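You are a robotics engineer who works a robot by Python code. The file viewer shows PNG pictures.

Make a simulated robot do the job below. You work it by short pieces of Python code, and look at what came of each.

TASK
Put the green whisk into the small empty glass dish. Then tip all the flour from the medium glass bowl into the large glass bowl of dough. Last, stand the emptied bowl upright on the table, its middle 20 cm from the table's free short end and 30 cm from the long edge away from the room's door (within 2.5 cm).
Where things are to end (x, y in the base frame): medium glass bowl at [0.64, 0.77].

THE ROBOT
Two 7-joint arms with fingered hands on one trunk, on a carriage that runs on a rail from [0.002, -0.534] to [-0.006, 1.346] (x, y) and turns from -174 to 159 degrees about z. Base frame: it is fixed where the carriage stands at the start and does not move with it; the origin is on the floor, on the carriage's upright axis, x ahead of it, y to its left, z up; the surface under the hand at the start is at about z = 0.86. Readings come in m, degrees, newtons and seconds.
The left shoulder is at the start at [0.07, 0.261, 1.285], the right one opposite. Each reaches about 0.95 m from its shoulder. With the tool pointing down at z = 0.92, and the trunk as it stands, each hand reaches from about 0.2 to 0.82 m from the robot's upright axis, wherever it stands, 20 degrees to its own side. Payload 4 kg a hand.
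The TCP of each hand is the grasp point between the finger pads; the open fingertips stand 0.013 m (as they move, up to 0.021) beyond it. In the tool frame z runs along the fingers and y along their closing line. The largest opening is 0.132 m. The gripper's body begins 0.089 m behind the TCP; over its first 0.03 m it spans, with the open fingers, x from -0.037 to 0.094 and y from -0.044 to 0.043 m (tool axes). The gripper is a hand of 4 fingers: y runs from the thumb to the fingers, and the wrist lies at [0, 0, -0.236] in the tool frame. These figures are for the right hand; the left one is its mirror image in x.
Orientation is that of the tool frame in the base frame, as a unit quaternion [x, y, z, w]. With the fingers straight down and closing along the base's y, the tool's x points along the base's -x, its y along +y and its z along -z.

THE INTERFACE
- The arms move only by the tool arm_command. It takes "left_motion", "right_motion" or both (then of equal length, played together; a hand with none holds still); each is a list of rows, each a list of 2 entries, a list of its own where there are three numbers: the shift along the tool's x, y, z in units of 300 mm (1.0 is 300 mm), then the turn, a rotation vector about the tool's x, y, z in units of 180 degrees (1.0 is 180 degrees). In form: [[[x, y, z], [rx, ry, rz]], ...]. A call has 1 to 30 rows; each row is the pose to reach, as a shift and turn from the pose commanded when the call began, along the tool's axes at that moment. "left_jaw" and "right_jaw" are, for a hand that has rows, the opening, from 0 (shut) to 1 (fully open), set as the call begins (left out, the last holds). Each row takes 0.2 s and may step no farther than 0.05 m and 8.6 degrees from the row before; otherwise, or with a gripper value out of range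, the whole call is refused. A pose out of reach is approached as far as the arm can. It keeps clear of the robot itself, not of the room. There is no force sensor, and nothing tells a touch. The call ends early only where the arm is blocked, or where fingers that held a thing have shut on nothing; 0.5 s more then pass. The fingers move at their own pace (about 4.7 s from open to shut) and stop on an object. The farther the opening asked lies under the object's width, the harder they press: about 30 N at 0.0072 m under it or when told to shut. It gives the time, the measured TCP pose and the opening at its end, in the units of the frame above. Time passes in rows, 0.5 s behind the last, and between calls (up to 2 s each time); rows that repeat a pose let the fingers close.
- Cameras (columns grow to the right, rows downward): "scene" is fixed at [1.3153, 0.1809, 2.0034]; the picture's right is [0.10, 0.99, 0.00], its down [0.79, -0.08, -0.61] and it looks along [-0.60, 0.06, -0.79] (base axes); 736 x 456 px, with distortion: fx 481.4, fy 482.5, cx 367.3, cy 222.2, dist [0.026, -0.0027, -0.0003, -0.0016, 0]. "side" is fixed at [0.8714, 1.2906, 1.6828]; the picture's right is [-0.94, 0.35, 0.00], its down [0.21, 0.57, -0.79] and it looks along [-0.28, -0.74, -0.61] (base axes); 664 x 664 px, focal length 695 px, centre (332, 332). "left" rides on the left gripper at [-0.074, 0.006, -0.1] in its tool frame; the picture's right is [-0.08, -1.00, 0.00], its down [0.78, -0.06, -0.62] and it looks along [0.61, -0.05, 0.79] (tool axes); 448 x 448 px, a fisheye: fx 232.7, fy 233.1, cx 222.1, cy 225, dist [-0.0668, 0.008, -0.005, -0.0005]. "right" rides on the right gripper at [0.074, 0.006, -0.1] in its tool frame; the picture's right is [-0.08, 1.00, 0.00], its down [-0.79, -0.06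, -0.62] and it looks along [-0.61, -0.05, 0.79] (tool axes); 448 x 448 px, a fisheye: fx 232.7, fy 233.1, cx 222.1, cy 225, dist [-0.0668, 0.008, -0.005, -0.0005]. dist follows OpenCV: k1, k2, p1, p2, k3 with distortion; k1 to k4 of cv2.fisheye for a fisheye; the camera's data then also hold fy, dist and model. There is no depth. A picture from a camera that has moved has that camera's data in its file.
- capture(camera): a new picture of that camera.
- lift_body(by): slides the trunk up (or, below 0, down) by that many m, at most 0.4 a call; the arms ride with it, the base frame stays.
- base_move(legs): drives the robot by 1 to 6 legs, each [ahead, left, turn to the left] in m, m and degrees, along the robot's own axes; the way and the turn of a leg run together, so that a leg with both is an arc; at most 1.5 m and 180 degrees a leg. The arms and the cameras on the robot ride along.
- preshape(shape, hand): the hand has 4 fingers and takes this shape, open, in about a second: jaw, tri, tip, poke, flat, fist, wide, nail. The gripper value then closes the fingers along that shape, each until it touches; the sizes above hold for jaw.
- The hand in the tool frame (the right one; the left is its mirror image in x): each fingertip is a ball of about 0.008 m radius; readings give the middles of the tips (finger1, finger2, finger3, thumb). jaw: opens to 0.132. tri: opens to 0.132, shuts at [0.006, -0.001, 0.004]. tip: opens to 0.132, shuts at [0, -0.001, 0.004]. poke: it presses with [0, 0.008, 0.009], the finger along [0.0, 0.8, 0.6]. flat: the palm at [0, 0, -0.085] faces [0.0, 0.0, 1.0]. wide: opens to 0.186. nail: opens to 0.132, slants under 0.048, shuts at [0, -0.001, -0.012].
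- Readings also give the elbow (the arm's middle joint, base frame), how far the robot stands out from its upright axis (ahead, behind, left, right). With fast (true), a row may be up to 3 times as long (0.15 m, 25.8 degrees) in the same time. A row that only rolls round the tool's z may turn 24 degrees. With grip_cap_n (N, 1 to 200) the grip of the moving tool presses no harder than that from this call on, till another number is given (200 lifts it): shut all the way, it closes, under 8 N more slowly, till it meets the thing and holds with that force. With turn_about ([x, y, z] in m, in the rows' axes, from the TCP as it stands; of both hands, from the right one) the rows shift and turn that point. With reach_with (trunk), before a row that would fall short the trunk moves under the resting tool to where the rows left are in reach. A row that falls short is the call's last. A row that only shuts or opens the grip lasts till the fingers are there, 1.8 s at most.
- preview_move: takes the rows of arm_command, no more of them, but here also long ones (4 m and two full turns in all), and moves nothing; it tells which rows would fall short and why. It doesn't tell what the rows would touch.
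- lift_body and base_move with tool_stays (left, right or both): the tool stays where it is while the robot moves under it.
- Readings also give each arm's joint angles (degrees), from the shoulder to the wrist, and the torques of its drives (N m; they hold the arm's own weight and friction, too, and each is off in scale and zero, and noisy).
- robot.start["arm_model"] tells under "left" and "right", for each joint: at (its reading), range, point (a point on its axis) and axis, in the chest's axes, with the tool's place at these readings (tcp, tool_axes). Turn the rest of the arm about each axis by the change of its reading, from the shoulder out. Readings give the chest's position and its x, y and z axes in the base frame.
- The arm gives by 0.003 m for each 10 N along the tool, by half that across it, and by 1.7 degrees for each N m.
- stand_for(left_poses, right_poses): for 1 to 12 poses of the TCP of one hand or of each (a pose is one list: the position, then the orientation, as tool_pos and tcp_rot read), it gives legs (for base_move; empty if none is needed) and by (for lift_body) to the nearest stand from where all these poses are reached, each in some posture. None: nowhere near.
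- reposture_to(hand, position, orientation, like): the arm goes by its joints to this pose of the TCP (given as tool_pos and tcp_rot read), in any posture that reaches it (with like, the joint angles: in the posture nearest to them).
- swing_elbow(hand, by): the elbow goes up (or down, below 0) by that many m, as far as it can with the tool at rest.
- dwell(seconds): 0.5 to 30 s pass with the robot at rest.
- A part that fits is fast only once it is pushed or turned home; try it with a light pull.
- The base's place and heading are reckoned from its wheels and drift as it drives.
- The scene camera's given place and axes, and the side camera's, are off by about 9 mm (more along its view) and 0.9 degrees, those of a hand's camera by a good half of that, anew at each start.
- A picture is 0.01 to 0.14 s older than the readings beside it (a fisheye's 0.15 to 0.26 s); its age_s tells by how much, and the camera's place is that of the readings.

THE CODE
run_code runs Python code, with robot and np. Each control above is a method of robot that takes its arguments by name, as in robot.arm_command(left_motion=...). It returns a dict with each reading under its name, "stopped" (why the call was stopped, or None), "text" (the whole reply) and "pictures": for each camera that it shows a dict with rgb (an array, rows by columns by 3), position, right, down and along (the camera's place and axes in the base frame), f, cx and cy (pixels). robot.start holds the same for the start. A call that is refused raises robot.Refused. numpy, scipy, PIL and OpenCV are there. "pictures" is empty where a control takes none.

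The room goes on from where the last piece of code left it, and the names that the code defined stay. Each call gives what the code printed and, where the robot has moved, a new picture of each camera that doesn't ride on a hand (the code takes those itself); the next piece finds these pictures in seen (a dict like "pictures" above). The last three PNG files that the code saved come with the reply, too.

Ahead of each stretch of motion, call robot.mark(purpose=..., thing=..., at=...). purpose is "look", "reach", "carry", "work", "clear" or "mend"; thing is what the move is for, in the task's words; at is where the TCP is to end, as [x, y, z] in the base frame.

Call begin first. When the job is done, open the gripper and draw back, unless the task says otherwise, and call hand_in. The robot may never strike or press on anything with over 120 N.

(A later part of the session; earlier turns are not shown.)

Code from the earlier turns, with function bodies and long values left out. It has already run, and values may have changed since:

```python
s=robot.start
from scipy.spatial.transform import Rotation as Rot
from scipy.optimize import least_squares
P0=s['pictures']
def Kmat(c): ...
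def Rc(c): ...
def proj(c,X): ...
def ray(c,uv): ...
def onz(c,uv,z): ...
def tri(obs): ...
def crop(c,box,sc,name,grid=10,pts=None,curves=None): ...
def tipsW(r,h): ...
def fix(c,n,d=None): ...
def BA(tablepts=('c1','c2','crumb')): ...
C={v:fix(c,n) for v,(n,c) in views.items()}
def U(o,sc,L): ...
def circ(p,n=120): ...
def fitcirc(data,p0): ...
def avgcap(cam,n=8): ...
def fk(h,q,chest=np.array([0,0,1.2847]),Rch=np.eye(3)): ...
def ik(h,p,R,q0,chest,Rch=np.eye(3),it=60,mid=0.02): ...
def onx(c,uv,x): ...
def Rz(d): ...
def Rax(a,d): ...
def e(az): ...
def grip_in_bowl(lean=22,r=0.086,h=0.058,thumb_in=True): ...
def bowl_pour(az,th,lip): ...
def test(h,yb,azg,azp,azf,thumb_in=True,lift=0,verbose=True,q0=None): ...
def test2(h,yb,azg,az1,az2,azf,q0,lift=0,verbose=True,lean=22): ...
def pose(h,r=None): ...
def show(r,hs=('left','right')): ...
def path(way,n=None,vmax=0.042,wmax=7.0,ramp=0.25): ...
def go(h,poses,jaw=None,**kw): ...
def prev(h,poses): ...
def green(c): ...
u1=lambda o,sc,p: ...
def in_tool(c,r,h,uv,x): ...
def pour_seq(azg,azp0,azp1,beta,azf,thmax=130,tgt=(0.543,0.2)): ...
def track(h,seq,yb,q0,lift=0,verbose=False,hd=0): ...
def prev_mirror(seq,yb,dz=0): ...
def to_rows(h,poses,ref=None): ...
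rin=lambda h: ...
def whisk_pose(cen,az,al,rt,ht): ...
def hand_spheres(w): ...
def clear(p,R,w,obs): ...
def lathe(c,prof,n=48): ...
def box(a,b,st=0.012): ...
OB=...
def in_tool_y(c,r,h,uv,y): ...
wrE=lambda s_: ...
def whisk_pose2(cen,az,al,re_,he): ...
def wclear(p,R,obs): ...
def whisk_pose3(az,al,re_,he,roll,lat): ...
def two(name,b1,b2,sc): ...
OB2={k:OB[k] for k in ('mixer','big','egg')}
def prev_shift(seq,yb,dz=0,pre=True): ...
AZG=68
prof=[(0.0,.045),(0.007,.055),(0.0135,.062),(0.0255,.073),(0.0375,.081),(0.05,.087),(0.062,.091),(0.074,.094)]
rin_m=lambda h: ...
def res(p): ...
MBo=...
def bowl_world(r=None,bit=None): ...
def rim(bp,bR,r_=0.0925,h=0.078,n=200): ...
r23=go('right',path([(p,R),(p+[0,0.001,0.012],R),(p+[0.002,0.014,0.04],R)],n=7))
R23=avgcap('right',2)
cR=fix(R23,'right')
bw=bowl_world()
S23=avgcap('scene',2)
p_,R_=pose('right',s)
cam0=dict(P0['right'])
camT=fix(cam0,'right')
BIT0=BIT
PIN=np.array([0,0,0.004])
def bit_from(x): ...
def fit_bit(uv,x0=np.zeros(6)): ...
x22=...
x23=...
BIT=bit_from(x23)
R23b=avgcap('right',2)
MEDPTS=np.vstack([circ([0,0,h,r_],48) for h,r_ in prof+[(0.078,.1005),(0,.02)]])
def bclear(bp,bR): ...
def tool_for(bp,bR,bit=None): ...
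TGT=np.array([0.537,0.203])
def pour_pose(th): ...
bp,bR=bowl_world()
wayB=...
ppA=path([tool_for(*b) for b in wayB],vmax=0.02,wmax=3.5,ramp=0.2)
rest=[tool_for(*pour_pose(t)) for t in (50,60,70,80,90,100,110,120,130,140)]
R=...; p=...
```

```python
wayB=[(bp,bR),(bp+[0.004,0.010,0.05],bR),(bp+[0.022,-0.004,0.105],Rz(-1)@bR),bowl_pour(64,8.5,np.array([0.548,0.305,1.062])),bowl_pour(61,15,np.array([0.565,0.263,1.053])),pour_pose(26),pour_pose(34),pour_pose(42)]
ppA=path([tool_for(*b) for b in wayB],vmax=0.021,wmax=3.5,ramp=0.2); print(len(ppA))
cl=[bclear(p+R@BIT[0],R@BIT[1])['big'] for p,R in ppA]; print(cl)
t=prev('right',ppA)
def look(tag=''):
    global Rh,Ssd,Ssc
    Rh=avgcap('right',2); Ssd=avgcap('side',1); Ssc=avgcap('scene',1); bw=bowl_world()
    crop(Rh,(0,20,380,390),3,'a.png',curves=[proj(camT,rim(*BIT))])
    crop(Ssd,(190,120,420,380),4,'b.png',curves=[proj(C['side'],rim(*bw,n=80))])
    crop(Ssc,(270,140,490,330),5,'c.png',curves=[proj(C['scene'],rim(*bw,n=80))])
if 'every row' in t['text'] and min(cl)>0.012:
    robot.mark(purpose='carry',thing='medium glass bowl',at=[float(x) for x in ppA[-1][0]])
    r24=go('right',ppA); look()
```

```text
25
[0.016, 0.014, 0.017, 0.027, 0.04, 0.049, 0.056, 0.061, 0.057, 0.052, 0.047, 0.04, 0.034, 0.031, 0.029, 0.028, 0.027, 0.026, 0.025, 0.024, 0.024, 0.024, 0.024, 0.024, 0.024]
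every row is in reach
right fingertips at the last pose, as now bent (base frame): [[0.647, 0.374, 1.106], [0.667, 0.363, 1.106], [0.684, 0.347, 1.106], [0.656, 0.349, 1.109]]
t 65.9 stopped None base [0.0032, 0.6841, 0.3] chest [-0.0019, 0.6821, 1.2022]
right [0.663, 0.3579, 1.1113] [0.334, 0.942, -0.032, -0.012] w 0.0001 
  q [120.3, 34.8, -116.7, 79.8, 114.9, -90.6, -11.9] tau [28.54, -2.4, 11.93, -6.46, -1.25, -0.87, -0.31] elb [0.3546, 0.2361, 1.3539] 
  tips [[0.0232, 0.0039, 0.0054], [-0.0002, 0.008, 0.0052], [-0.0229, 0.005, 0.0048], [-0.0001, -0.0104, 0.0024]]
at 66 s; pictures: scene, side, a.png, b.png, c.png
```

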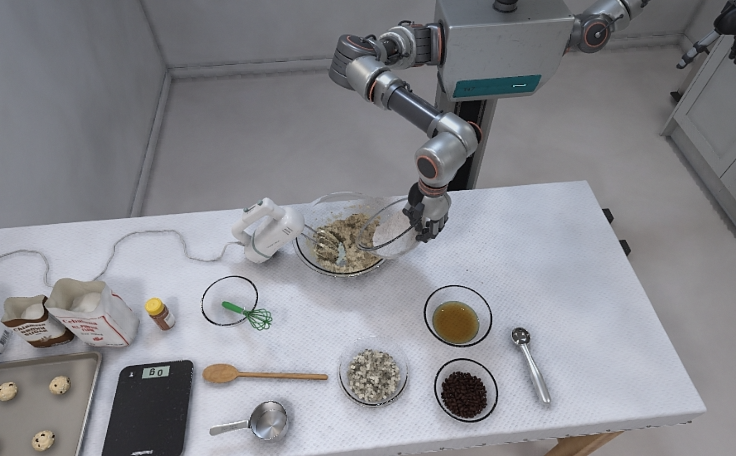

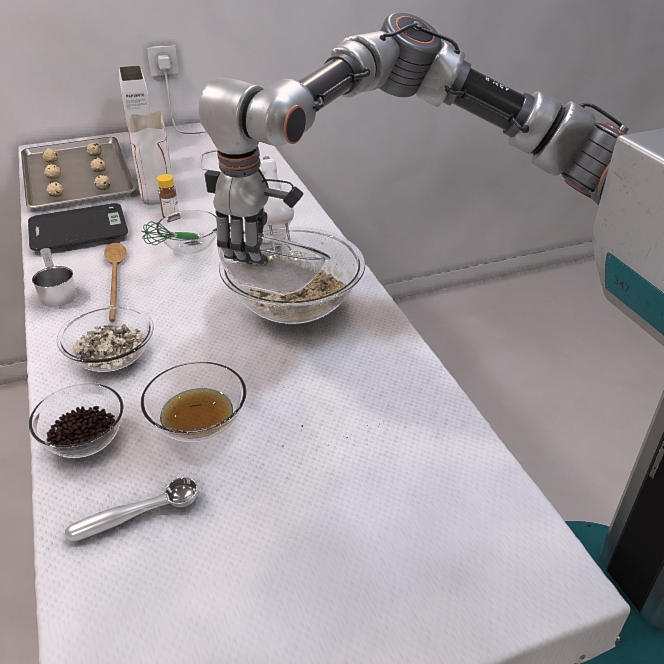

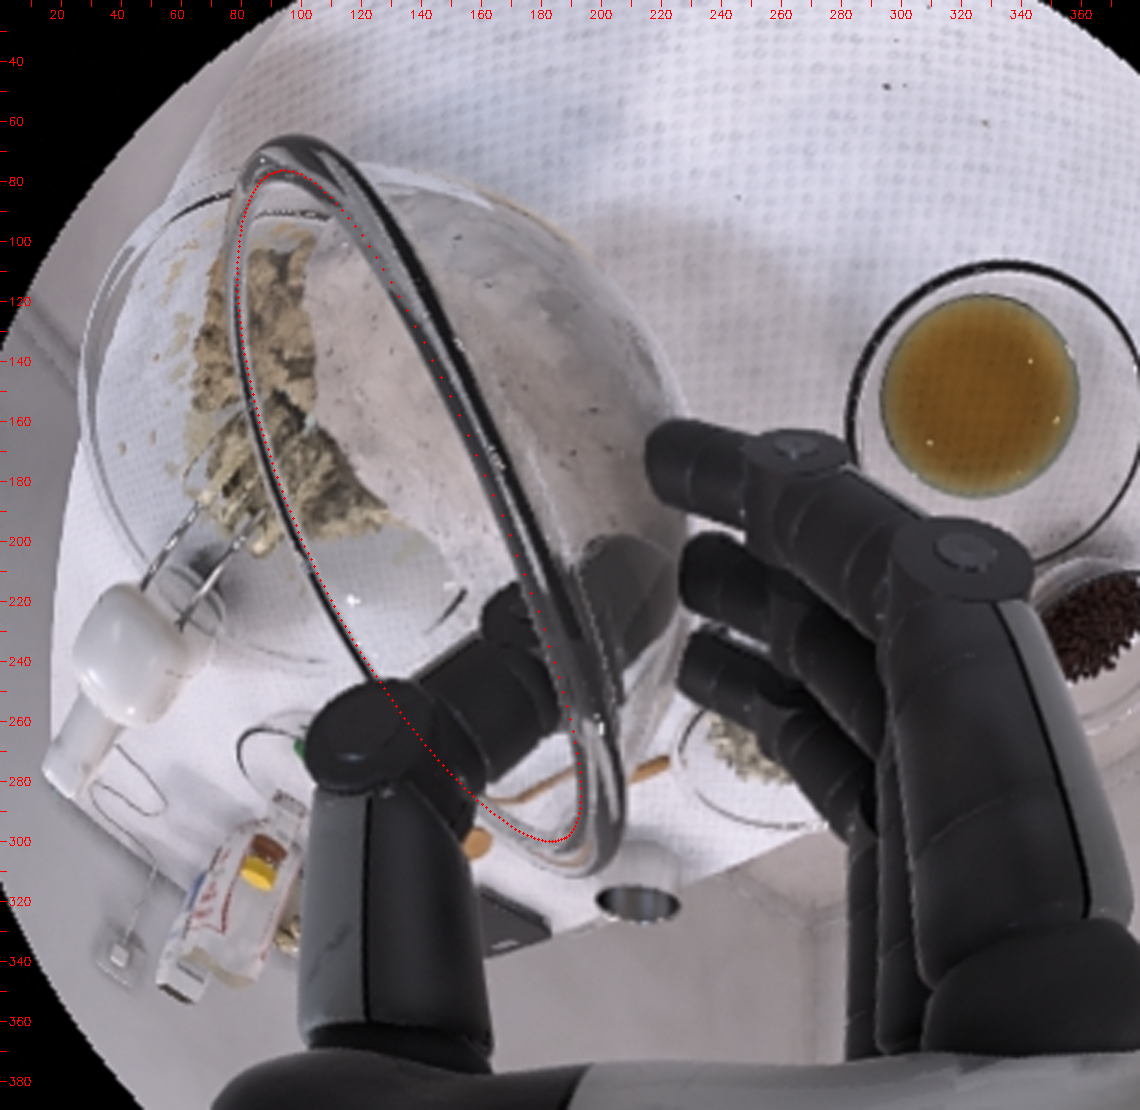

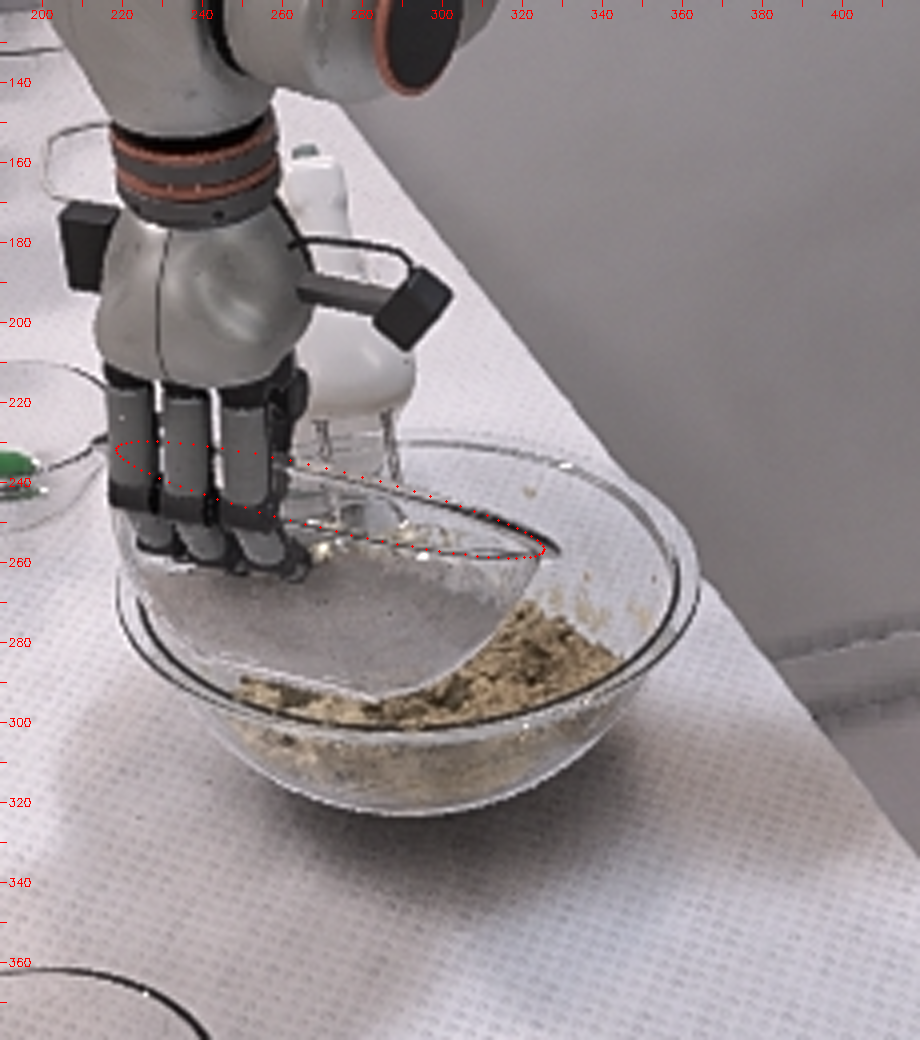

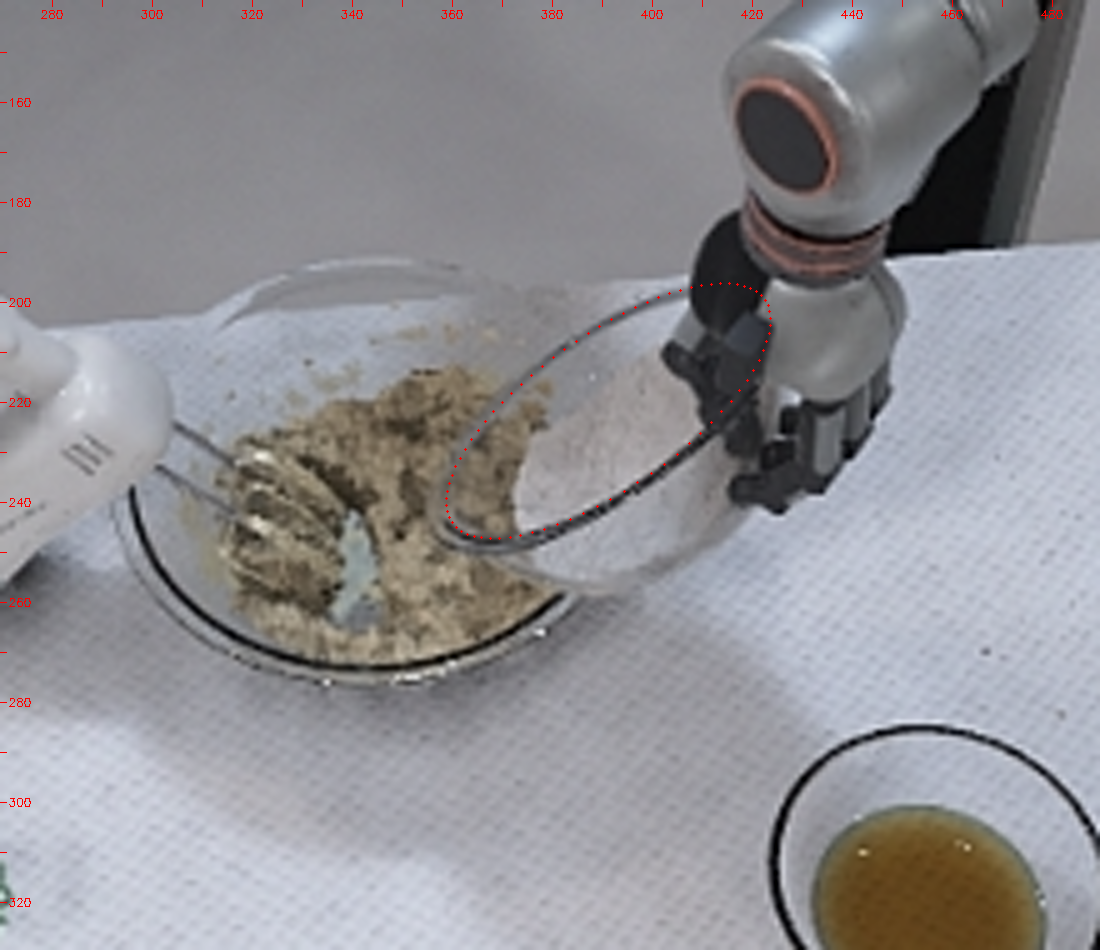

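```python
def pour_rows(t0,t1,n,ramp=0.2):
    t=np.linspace(0,1,1001); v=np.sin(np.clip(np.minimum(t,1-t)/ramp,0,1)*np.pi/2)**2; sN=np.cumsum(v); sN/=sN[-1]
    return t0+(t1-t0)*np.interp(np.arange(1,n+1)/n,t,sN)
def blend(poses,start_plan):
    p0,R0=pose('right'); dp=p0-start_plan[0]; dr=Rot.from_matrix(R0@start_plan[1].T).as_rotvec(); n=len(poses); out=[]
    for i,(p,R) in enumerate(poses):
        k=max(0,1-(i+1)/(0.6*n)); k=k*k*(3-2*k); out.append((p+k*dp,Rot.from_rotvec(k*dr).as_matrix()@R))
    return out
ppB=blend([tool_for(*pour_pose(t)) for t in pour_rows(42,85,22)],tool_for(*pour_pose(42)))
t=prev('right',ppB)
if 'every row' in t['text']:
    robot.mark(purpose='work',thing='flour from the medium glass bowl into the large glass bowl',at=[float(x) for x in ppB[-1][0]])
    r25=go('right',ppB); look()
```

```text
every row is in reach
right fingertips at the last pose, as now bent (base frame): [[0.59, 0.276, 1.162], [0.607, 0.261, 1.164], [0.62, 0.242, 1.162], [0.596, 0.251, 1.154]]
t 70.8 stopped None base [0.0032, 0.6841, 0.3] chest [-0.0024, 0.6817, 1.1998]
right [0.5982, 0.2551, 1.1642] [0.396, 0.852, 0.312, 0.143] w 0.0001 
  q [131.4, 77.8, -112.4, 109.8, 109.6, -64.3, -7.9] tau [17.41, -11.43, 17.49, -4.25, -0.65, 1.41, -0.25] elb [0.162, 0.0648, 1.2621] 
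  tips [[0.0229, 0.003, 0.0049], [-0.0007, 0.0069, 0.005], [-0.0229, 0.005, 0.0048], [-0.0001, -0.0104, 0.0024]]
at 71 s; pictures: scene, side, a.png, b.png, c.png
```

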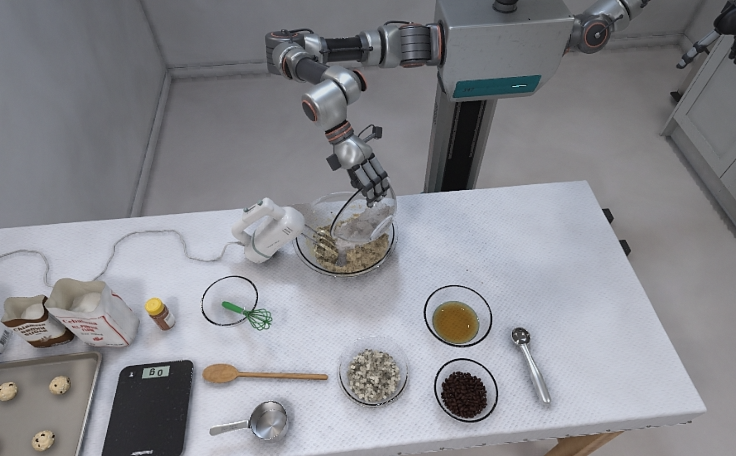

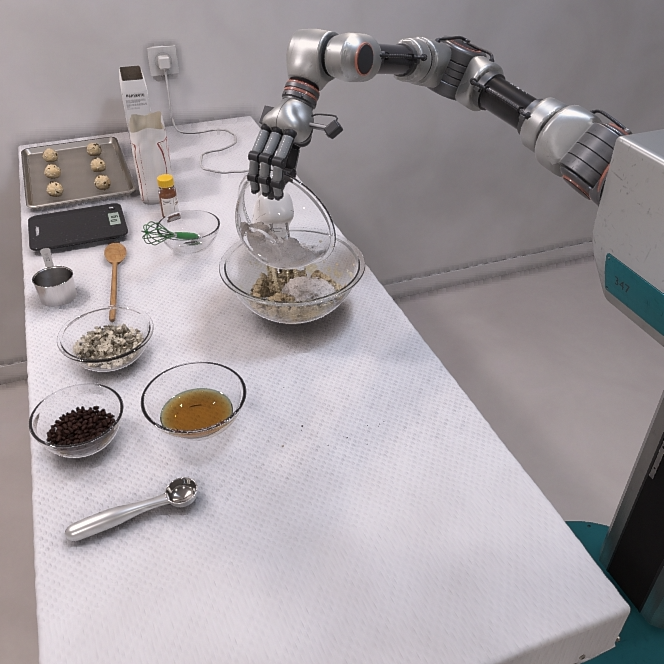

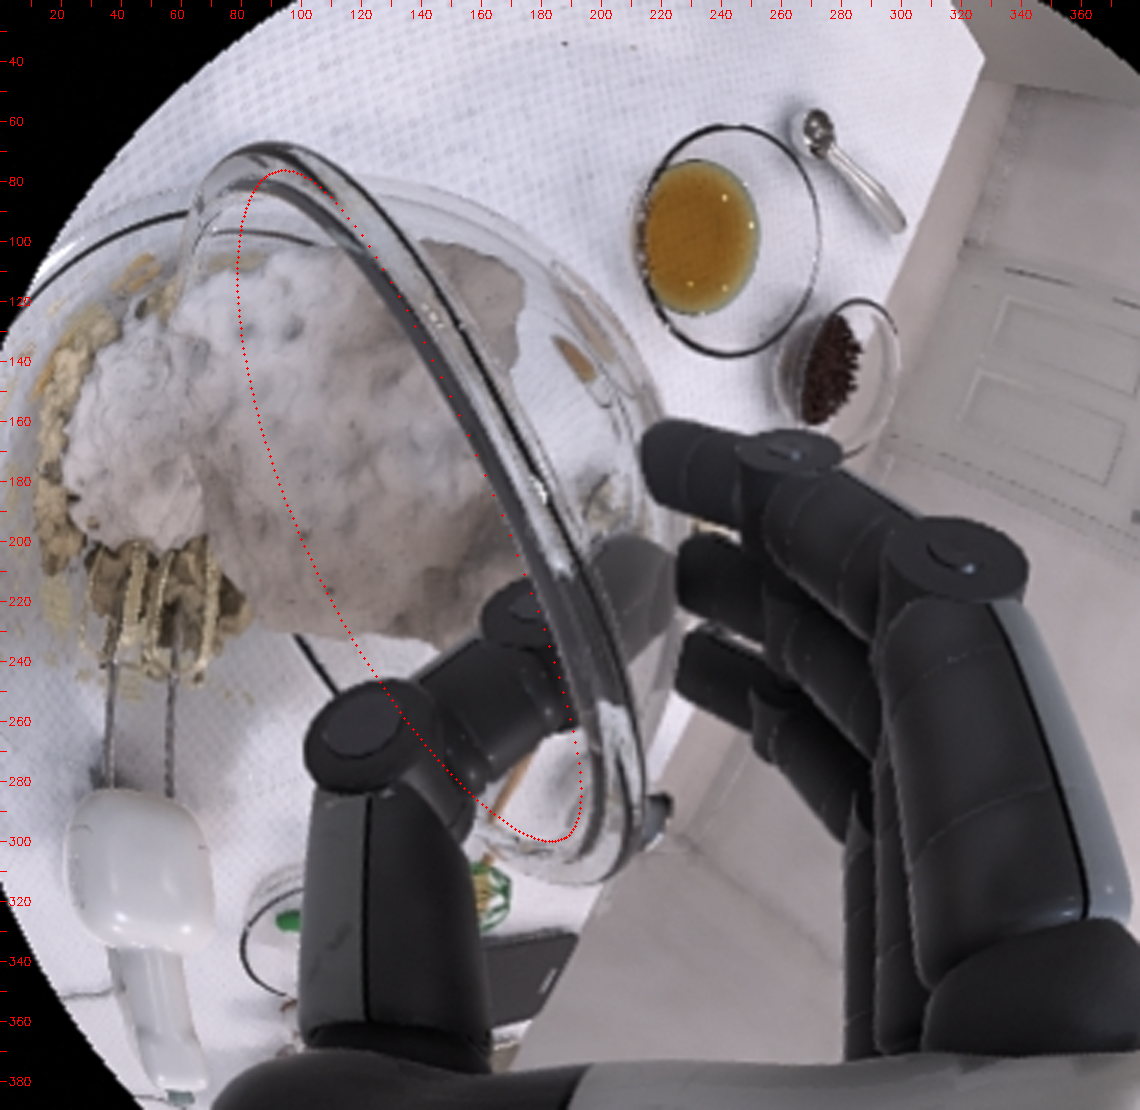

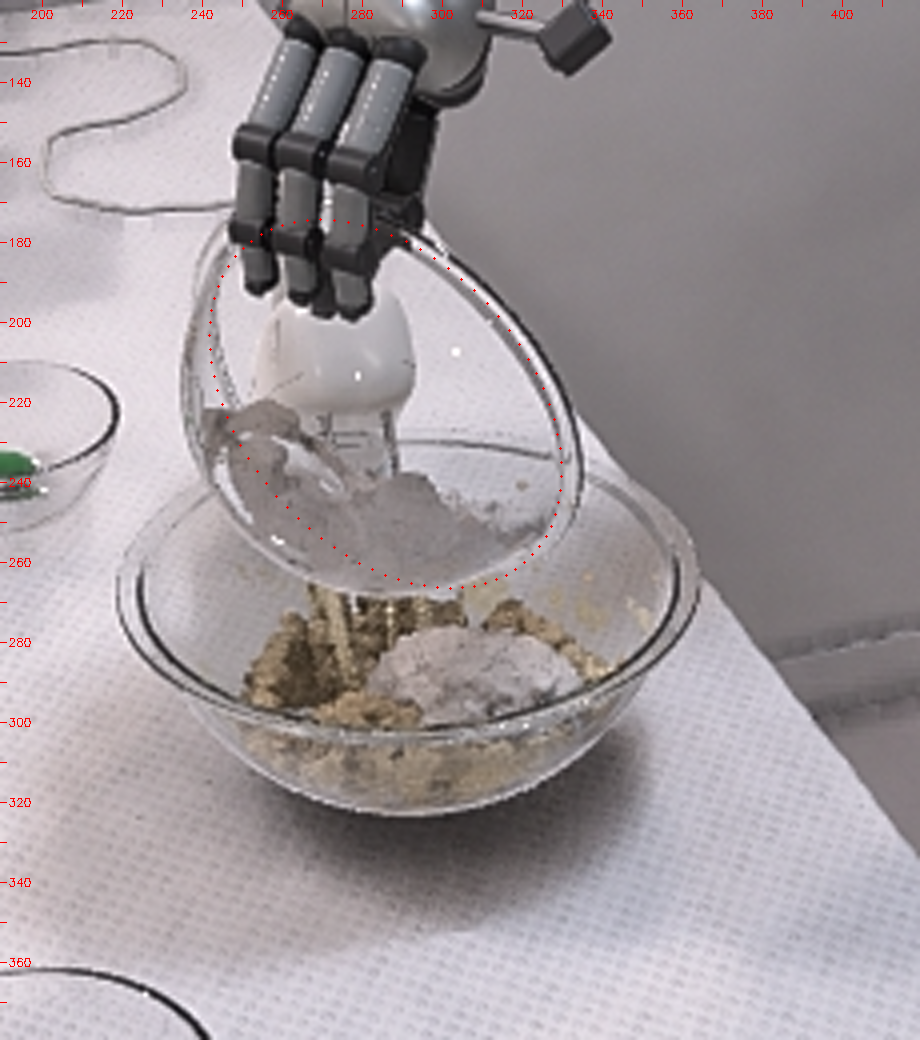

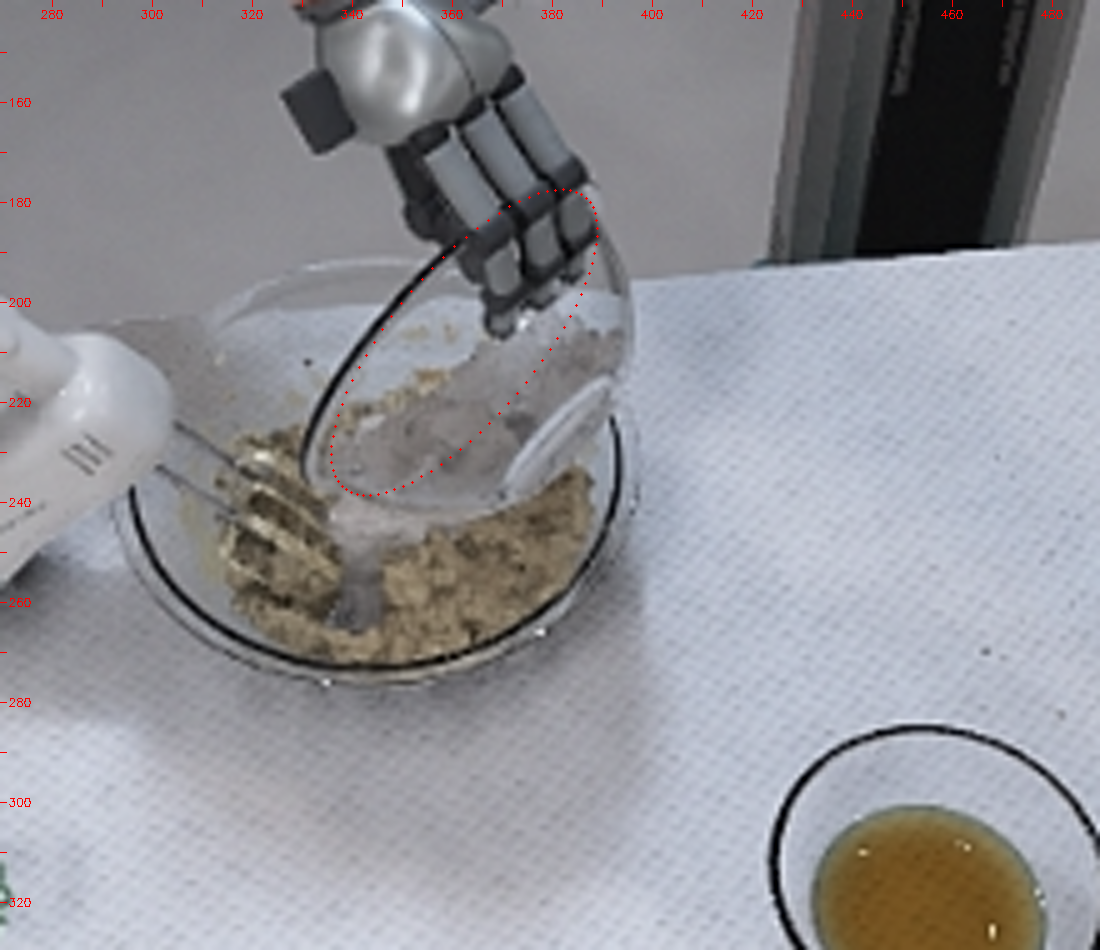

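```python
x25=fit_bit(U((0,20),3,[(255,185),(310,208),(370,270),(430,360),(490,465),(540,570),(578,680),(600,780),(575,848),(198,240),(183,300)]),np.array([3.,0,0,0,0,0]))
BIT=bit_from(x25); bp,bR=bowl_world(); th=np.degrees(np.arccos(bR[2,2])); print('tilt',th,'lip',bp+bR@[-0.1,0,0.078],'az',np.degrees(np.arctan2(-bR[1,2],-bR[0,2])))
print('pile',onz(C['side'],U((190,120),4,[(370,680),(585,680),(470,630),(470,680)]),0.915))
look()
```

```text
x [-0.8 -0.3 -0.8 -0.1  0.1 -0.6] res [-0.2 -0.3 -0.1  0.6  0.1 -0.3  0.4 -0.5  0.1  0.9 -0.8]
tilt 77.68336417198077 lip [0.5459 0.2093 0.9907] az 40.291622131467264
pile [[0.5694 0.1927 0.915 ]
 [0.47   0.2293 0.915 ]
 [0.5088 0.1671 0.915 ]
 [0.5232 0.2097 0.915 ]]
at 73 s; pictures: a.png, b.png, c.png
```

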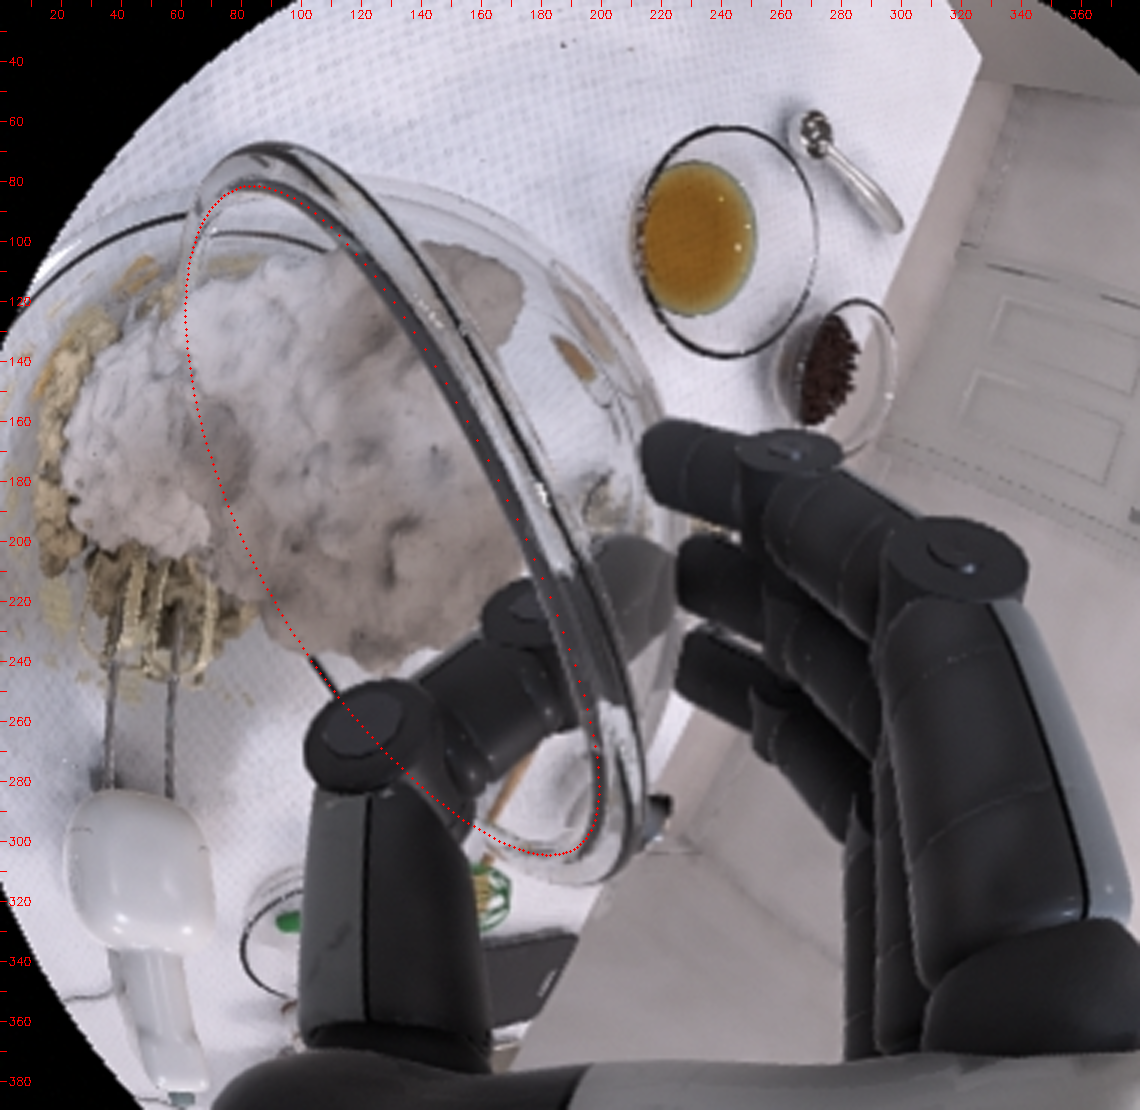

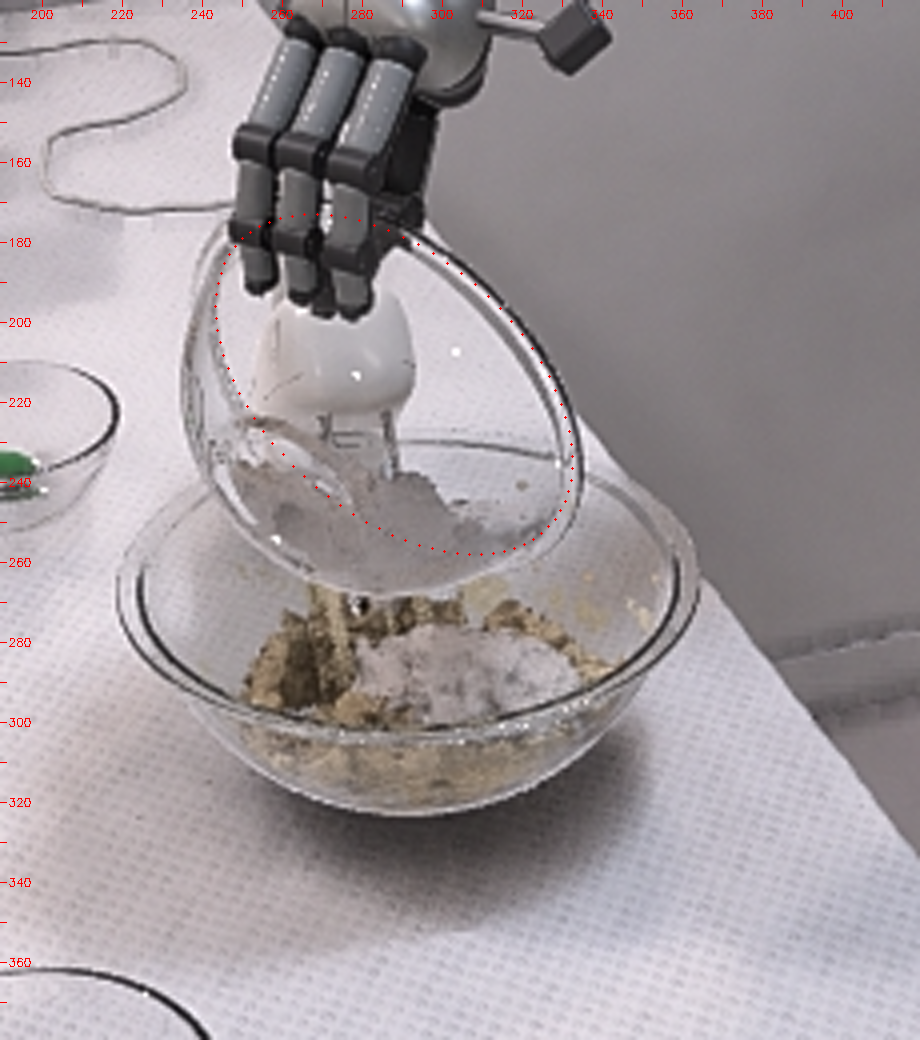

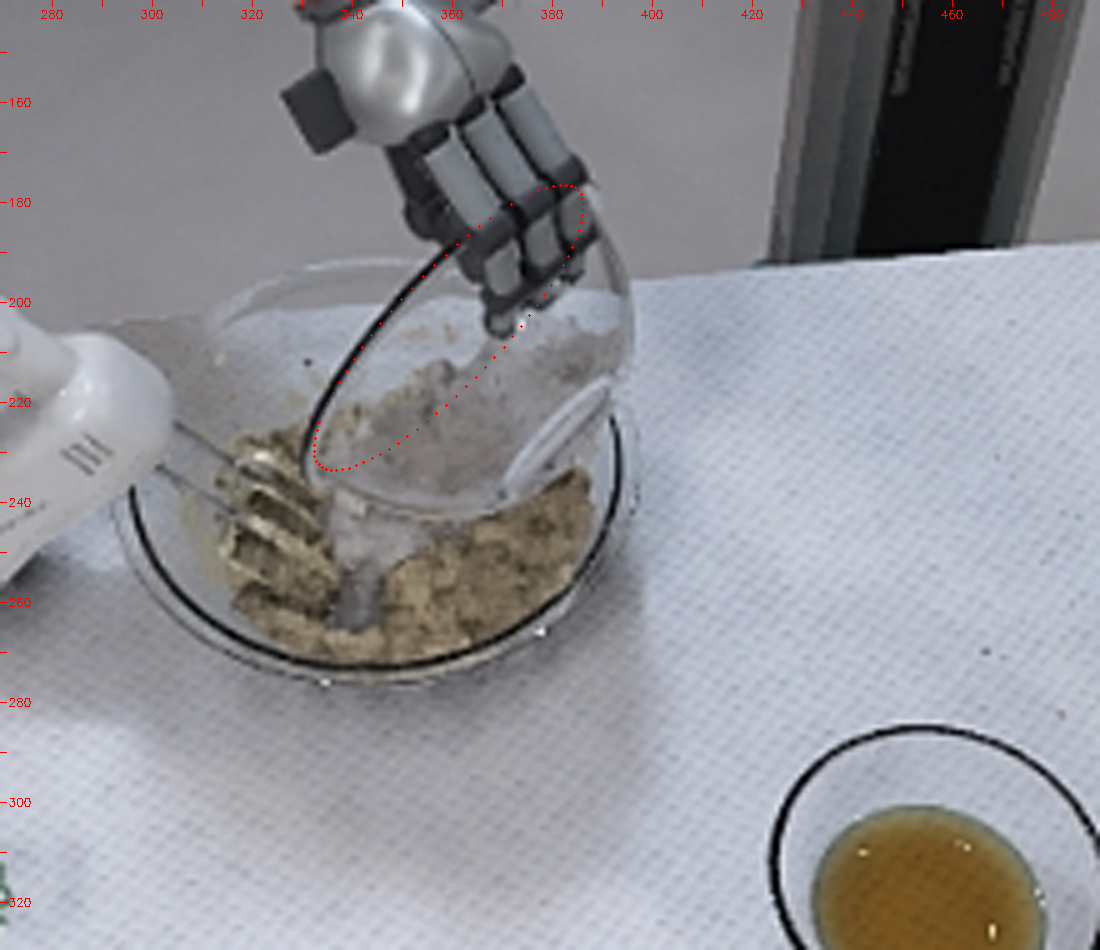

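```python
def pour_tool(th,xb,th0,k,d,z,az=40):
    x=xb.copy(); x[0]+=k*(th-th0); b=bowl_pour(az,th,np.r_[TGT+d*e(az)[:2],z]); return tool_for(*b,bit=bit_from(x)),b
f=lambda th:pour_tool(th,x25,77.7,0.22,np.interp(th,[77.7,100,130],[0.011,0.032,0.04]),np.interp(th,[77.7,100,130],[0.9907,0.988,0.992]))
ppC=blend([f(t)[0] for t in pour_rows(77.7,110,18)],f(77.7)[0])
ext=[f(t)[0] for t in (116,122,128,134,140)]
for t_ in (90,100,110,122,134,140): print(t_,f(t_)[0][0],bclear(*f(t_)[1]),clear(*f(t_)[0],0.003,OB2))
t=prev('right',ppC+ext); t=prev('right',ppC)
if 'every row' in t['text']:
    robot.mark(purpose='work',thing='flour from the medium glass bowl into the large glass bowl',at=[float(x) for x in ppC[-1][0]])
    r26=go('right',ppC); x=x25.copy(); x[0]+=0.22*32; BIT=bit_from(x); look()
```

```text
90 [0.5785 0.2367 1.1734] {'big': 0.063, 'mixer': 0.08, 'egg': 0.205} {'mixer': 0.1581, 'big': 0.1999, 'egg': 0.3134, 'table': 0.2899}
100 [0.5608 0.2218 1.1746] {'big': 0.06, 'mixer': 0.08, 'egg': 0.211} {'mixer': 0.1296, 'big': 0.2027, 'egg': 0.328, 'table': 0.2788}
110 [0.5381 0.2027 1.1727] {'big': 0.061, 'mixer': 0.074, 'egg': 0.221} {'mixer': 0.101, 'big': 0.1821, 'egg': 0.3463, 'table': 0.2657}
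122 [0.5119 0.1807 1.1631] {'big': 0.061, 'mixer': 0.062, 'egg': 0.23} {'mixer': 0.0694, 'big': 0.1435, 'egg': 0.3643, 'table': 0.2233}
134 [0.4873 0.1601 1.1454] {'big': 0.06, 'mixer': 0.048, 'egg': 0.236} {'mixer': 0.0483, 'big': 0.0986, 'egg': 0.3787, 'table': 0.1467}
140 [0.4755 0.1502 1.1334] {'big': 0.059, 'mixer': 0.039, 'egg': 0.236} {'mixer': 0.0483, 'big': 0.0758, 'egg': 0.3847, 'table': 0.1069}
every row is in reach
right fingertips at the last pose, as now bent (base frame): [[0.465, 0.17, 1.137], [0.478, 0.151, 1.14], [0.494, 0.135, 1.139], [0.482, 0.155, 1.124]]
every row is in reach
right fingertips at the last pose, as now bent (base frame): [[0.529, 0.224, 1.173], [0.545, 0.207, 1.177], [0.56, 0.189, 1.175], [0.541, 0.203, 1.161]]
t 78.7 stopped None base [0.0032, 0.6841, 0.3] chest [-0.0021, 0.6817, 1.2015]
right [0.5403, 0.2026, 1.1719] [0.327, 0.695, 0.583, 0.264] w 0.0001 
  q [136.3, 106.5, -116.8, 116.6, 129.9, -41.7, -39.2] tau [9.91, -15.59, 16.59, -1.35, 0.78, 1.61, -0.24] elb [0.0282, 0.0558, 1.1328] 
  tips [[0.0229, 0.003, 0.0049], [-0.0007, 0.0069, 0.005], [-0.0237, 0.0054, 0.0061], [-0.0008, -0.0076, 0.0021]]
at 79 s; pictures: scene, side, a.png, b.png, c.png
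```

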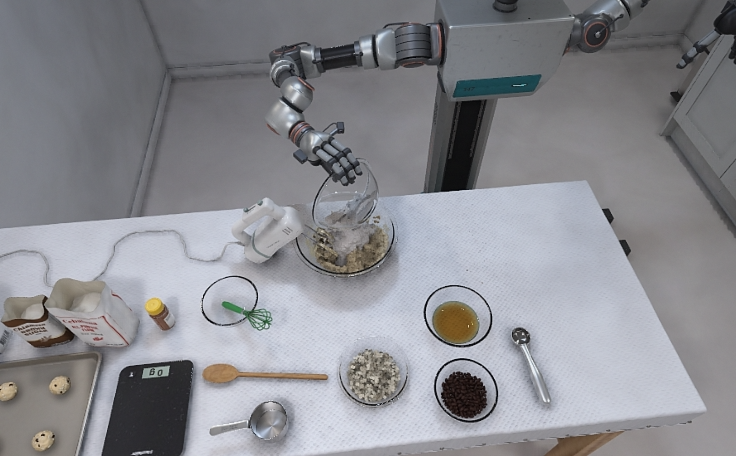

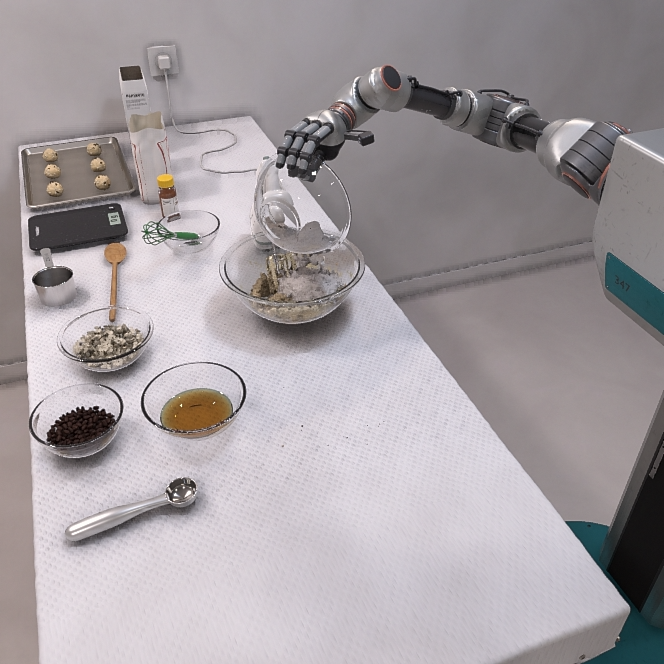

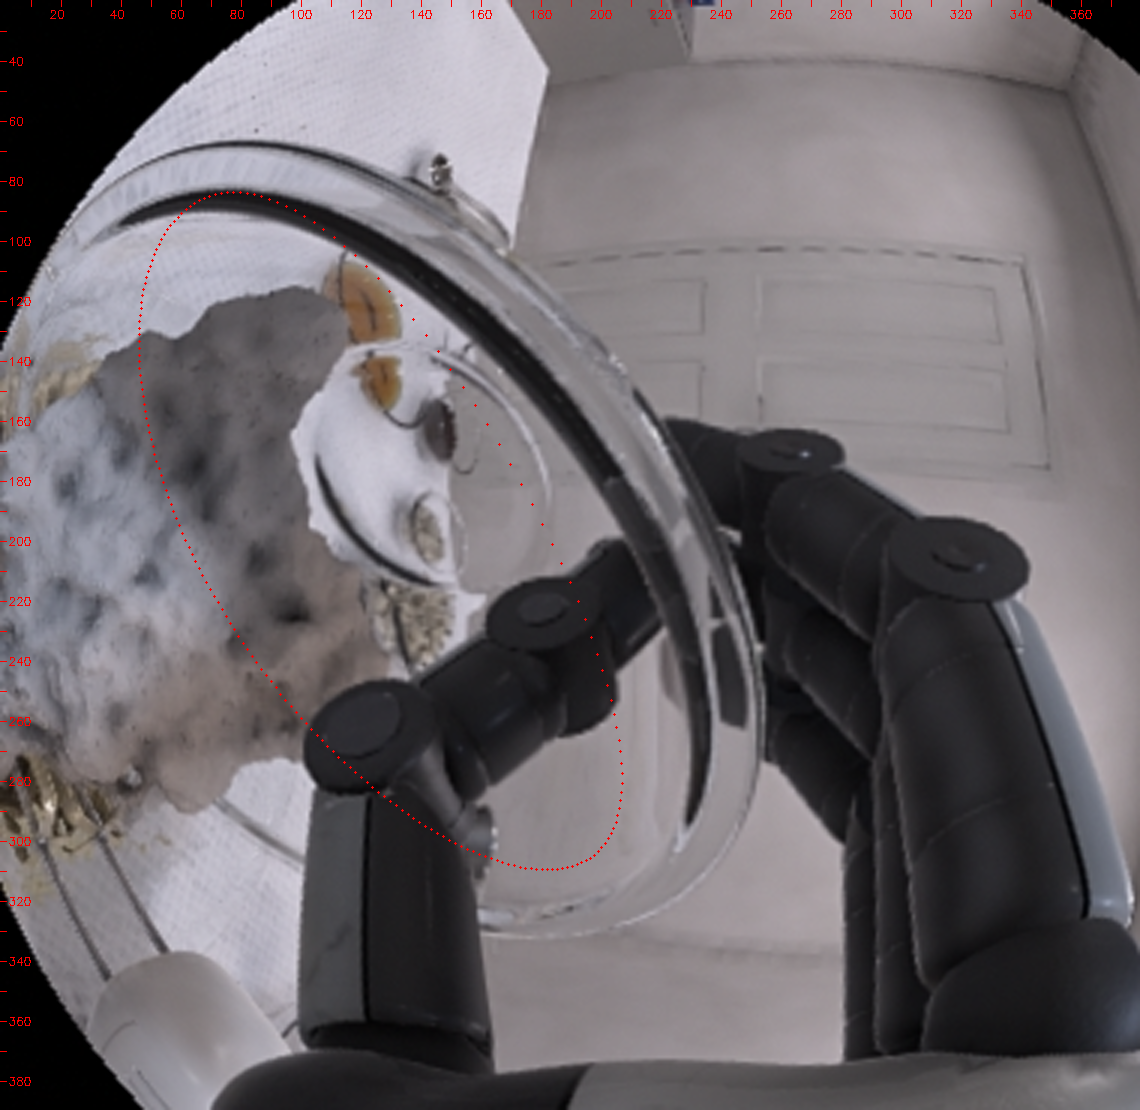

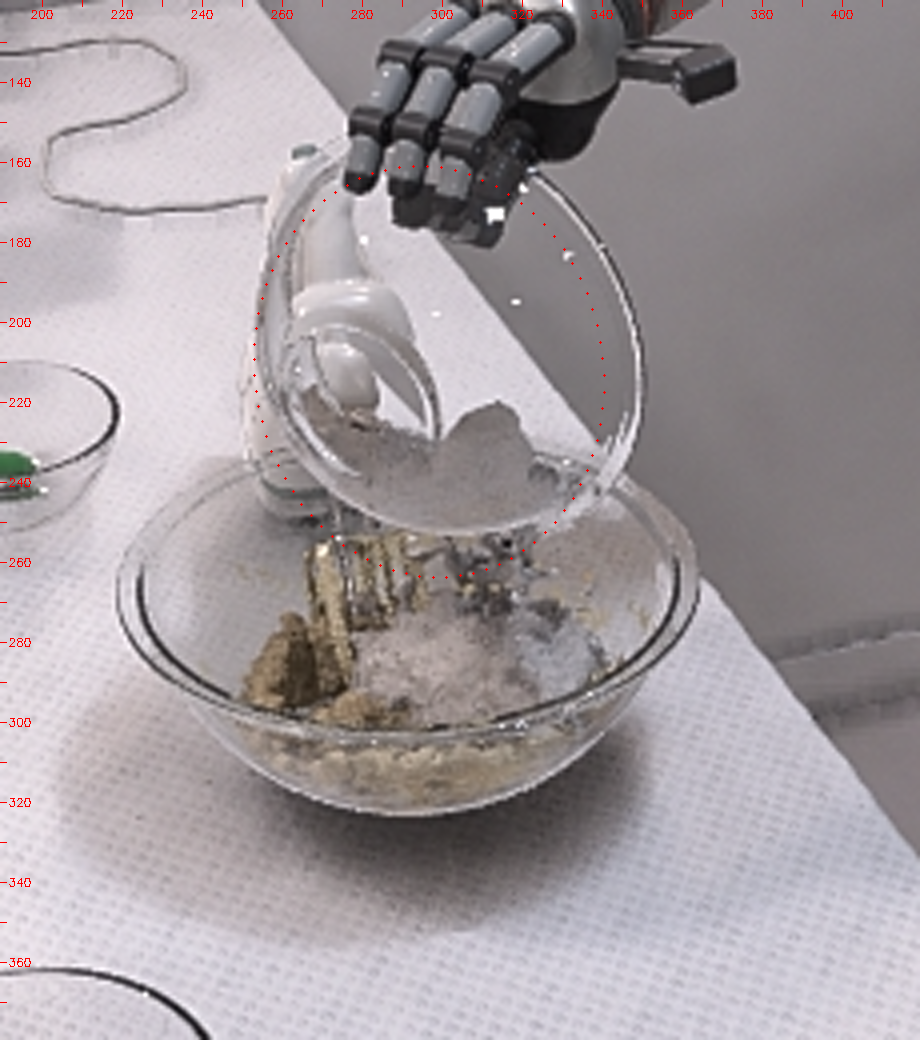

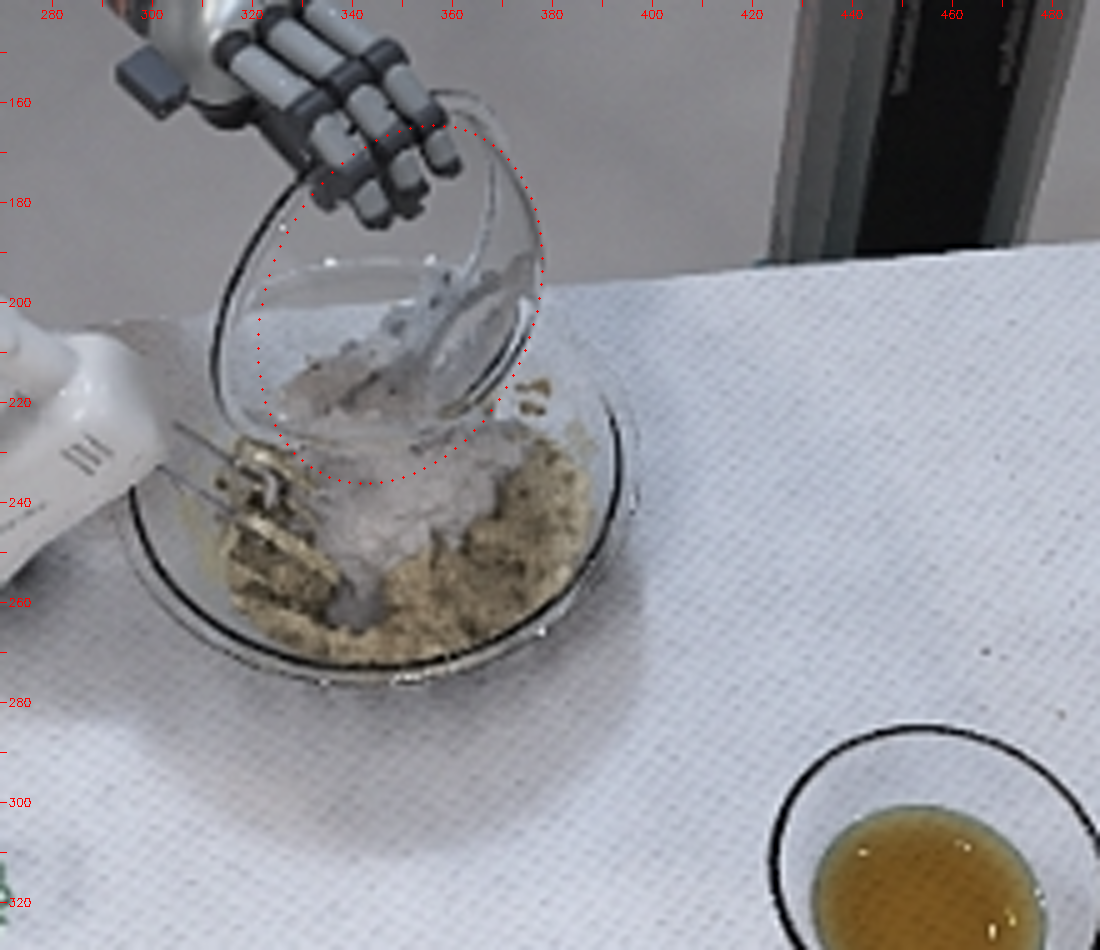

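```python
x26=fit_bit(U((0,20),3,[(125,220),(170,204),(240,200),(320,216),(400,255),(480,315),(550,390),(610,470),(660,570),(690,660),(700,740),(690,820)]),np.array([30.,0,0,0,0,0]))
BIT=bit_from(x26); bp,bR=bowl_world(); th=np.degrees(np.arccos(bR[2,2])); print('tilt',th,'lip',bp+bR@[-0.1,0,0.078],'az',np.degrees(np.arctan2(-bR[1,2],-bR[0,2])))
look()
print('f1 joints',in_tool(fix(Rh,'right'),r26,'right',U((0,20),3,[(790,450),(958,555)]),0.033))
H=hand_spheres(0.0); Hf=H[:45][(H[:45,2]<-0.005)]
for a in (20,30,35,40,45,50,55,60):
    x=x26.copy(); x[0]=a; c=rim(*bit_from(x),r_=0.1005,h=0.076,n=600)
    print(a,(np.linalg.norm(Hf[:,None,:3]-c[None],axis=2).min(1)-Hf[:,3]).min().round(4))
```

```text
x [28.9 -4.  -0.8 -0.1 -1.1 -1.1] res [-0.5  0.   0.6  0.1 -0.2 -0.4  0.1 -0.4  0.5  0.4  0.3 -0.6]
tilt 87.4345294398951 lip [0.5114 0.1759 0.9898] az 36.72442749218106
f1 joints [[ 0.033   0.019  -0.0137]
 [ 0.033   0.0341 -0.0422]]
20 0.0152
30 0.0091
35 0.006
40 0.0028
45 -0.0003
50 -0.0035
55 -0.0067
60 -0.0087
at 81 s; pictures: a.png, b.png, c.png
```

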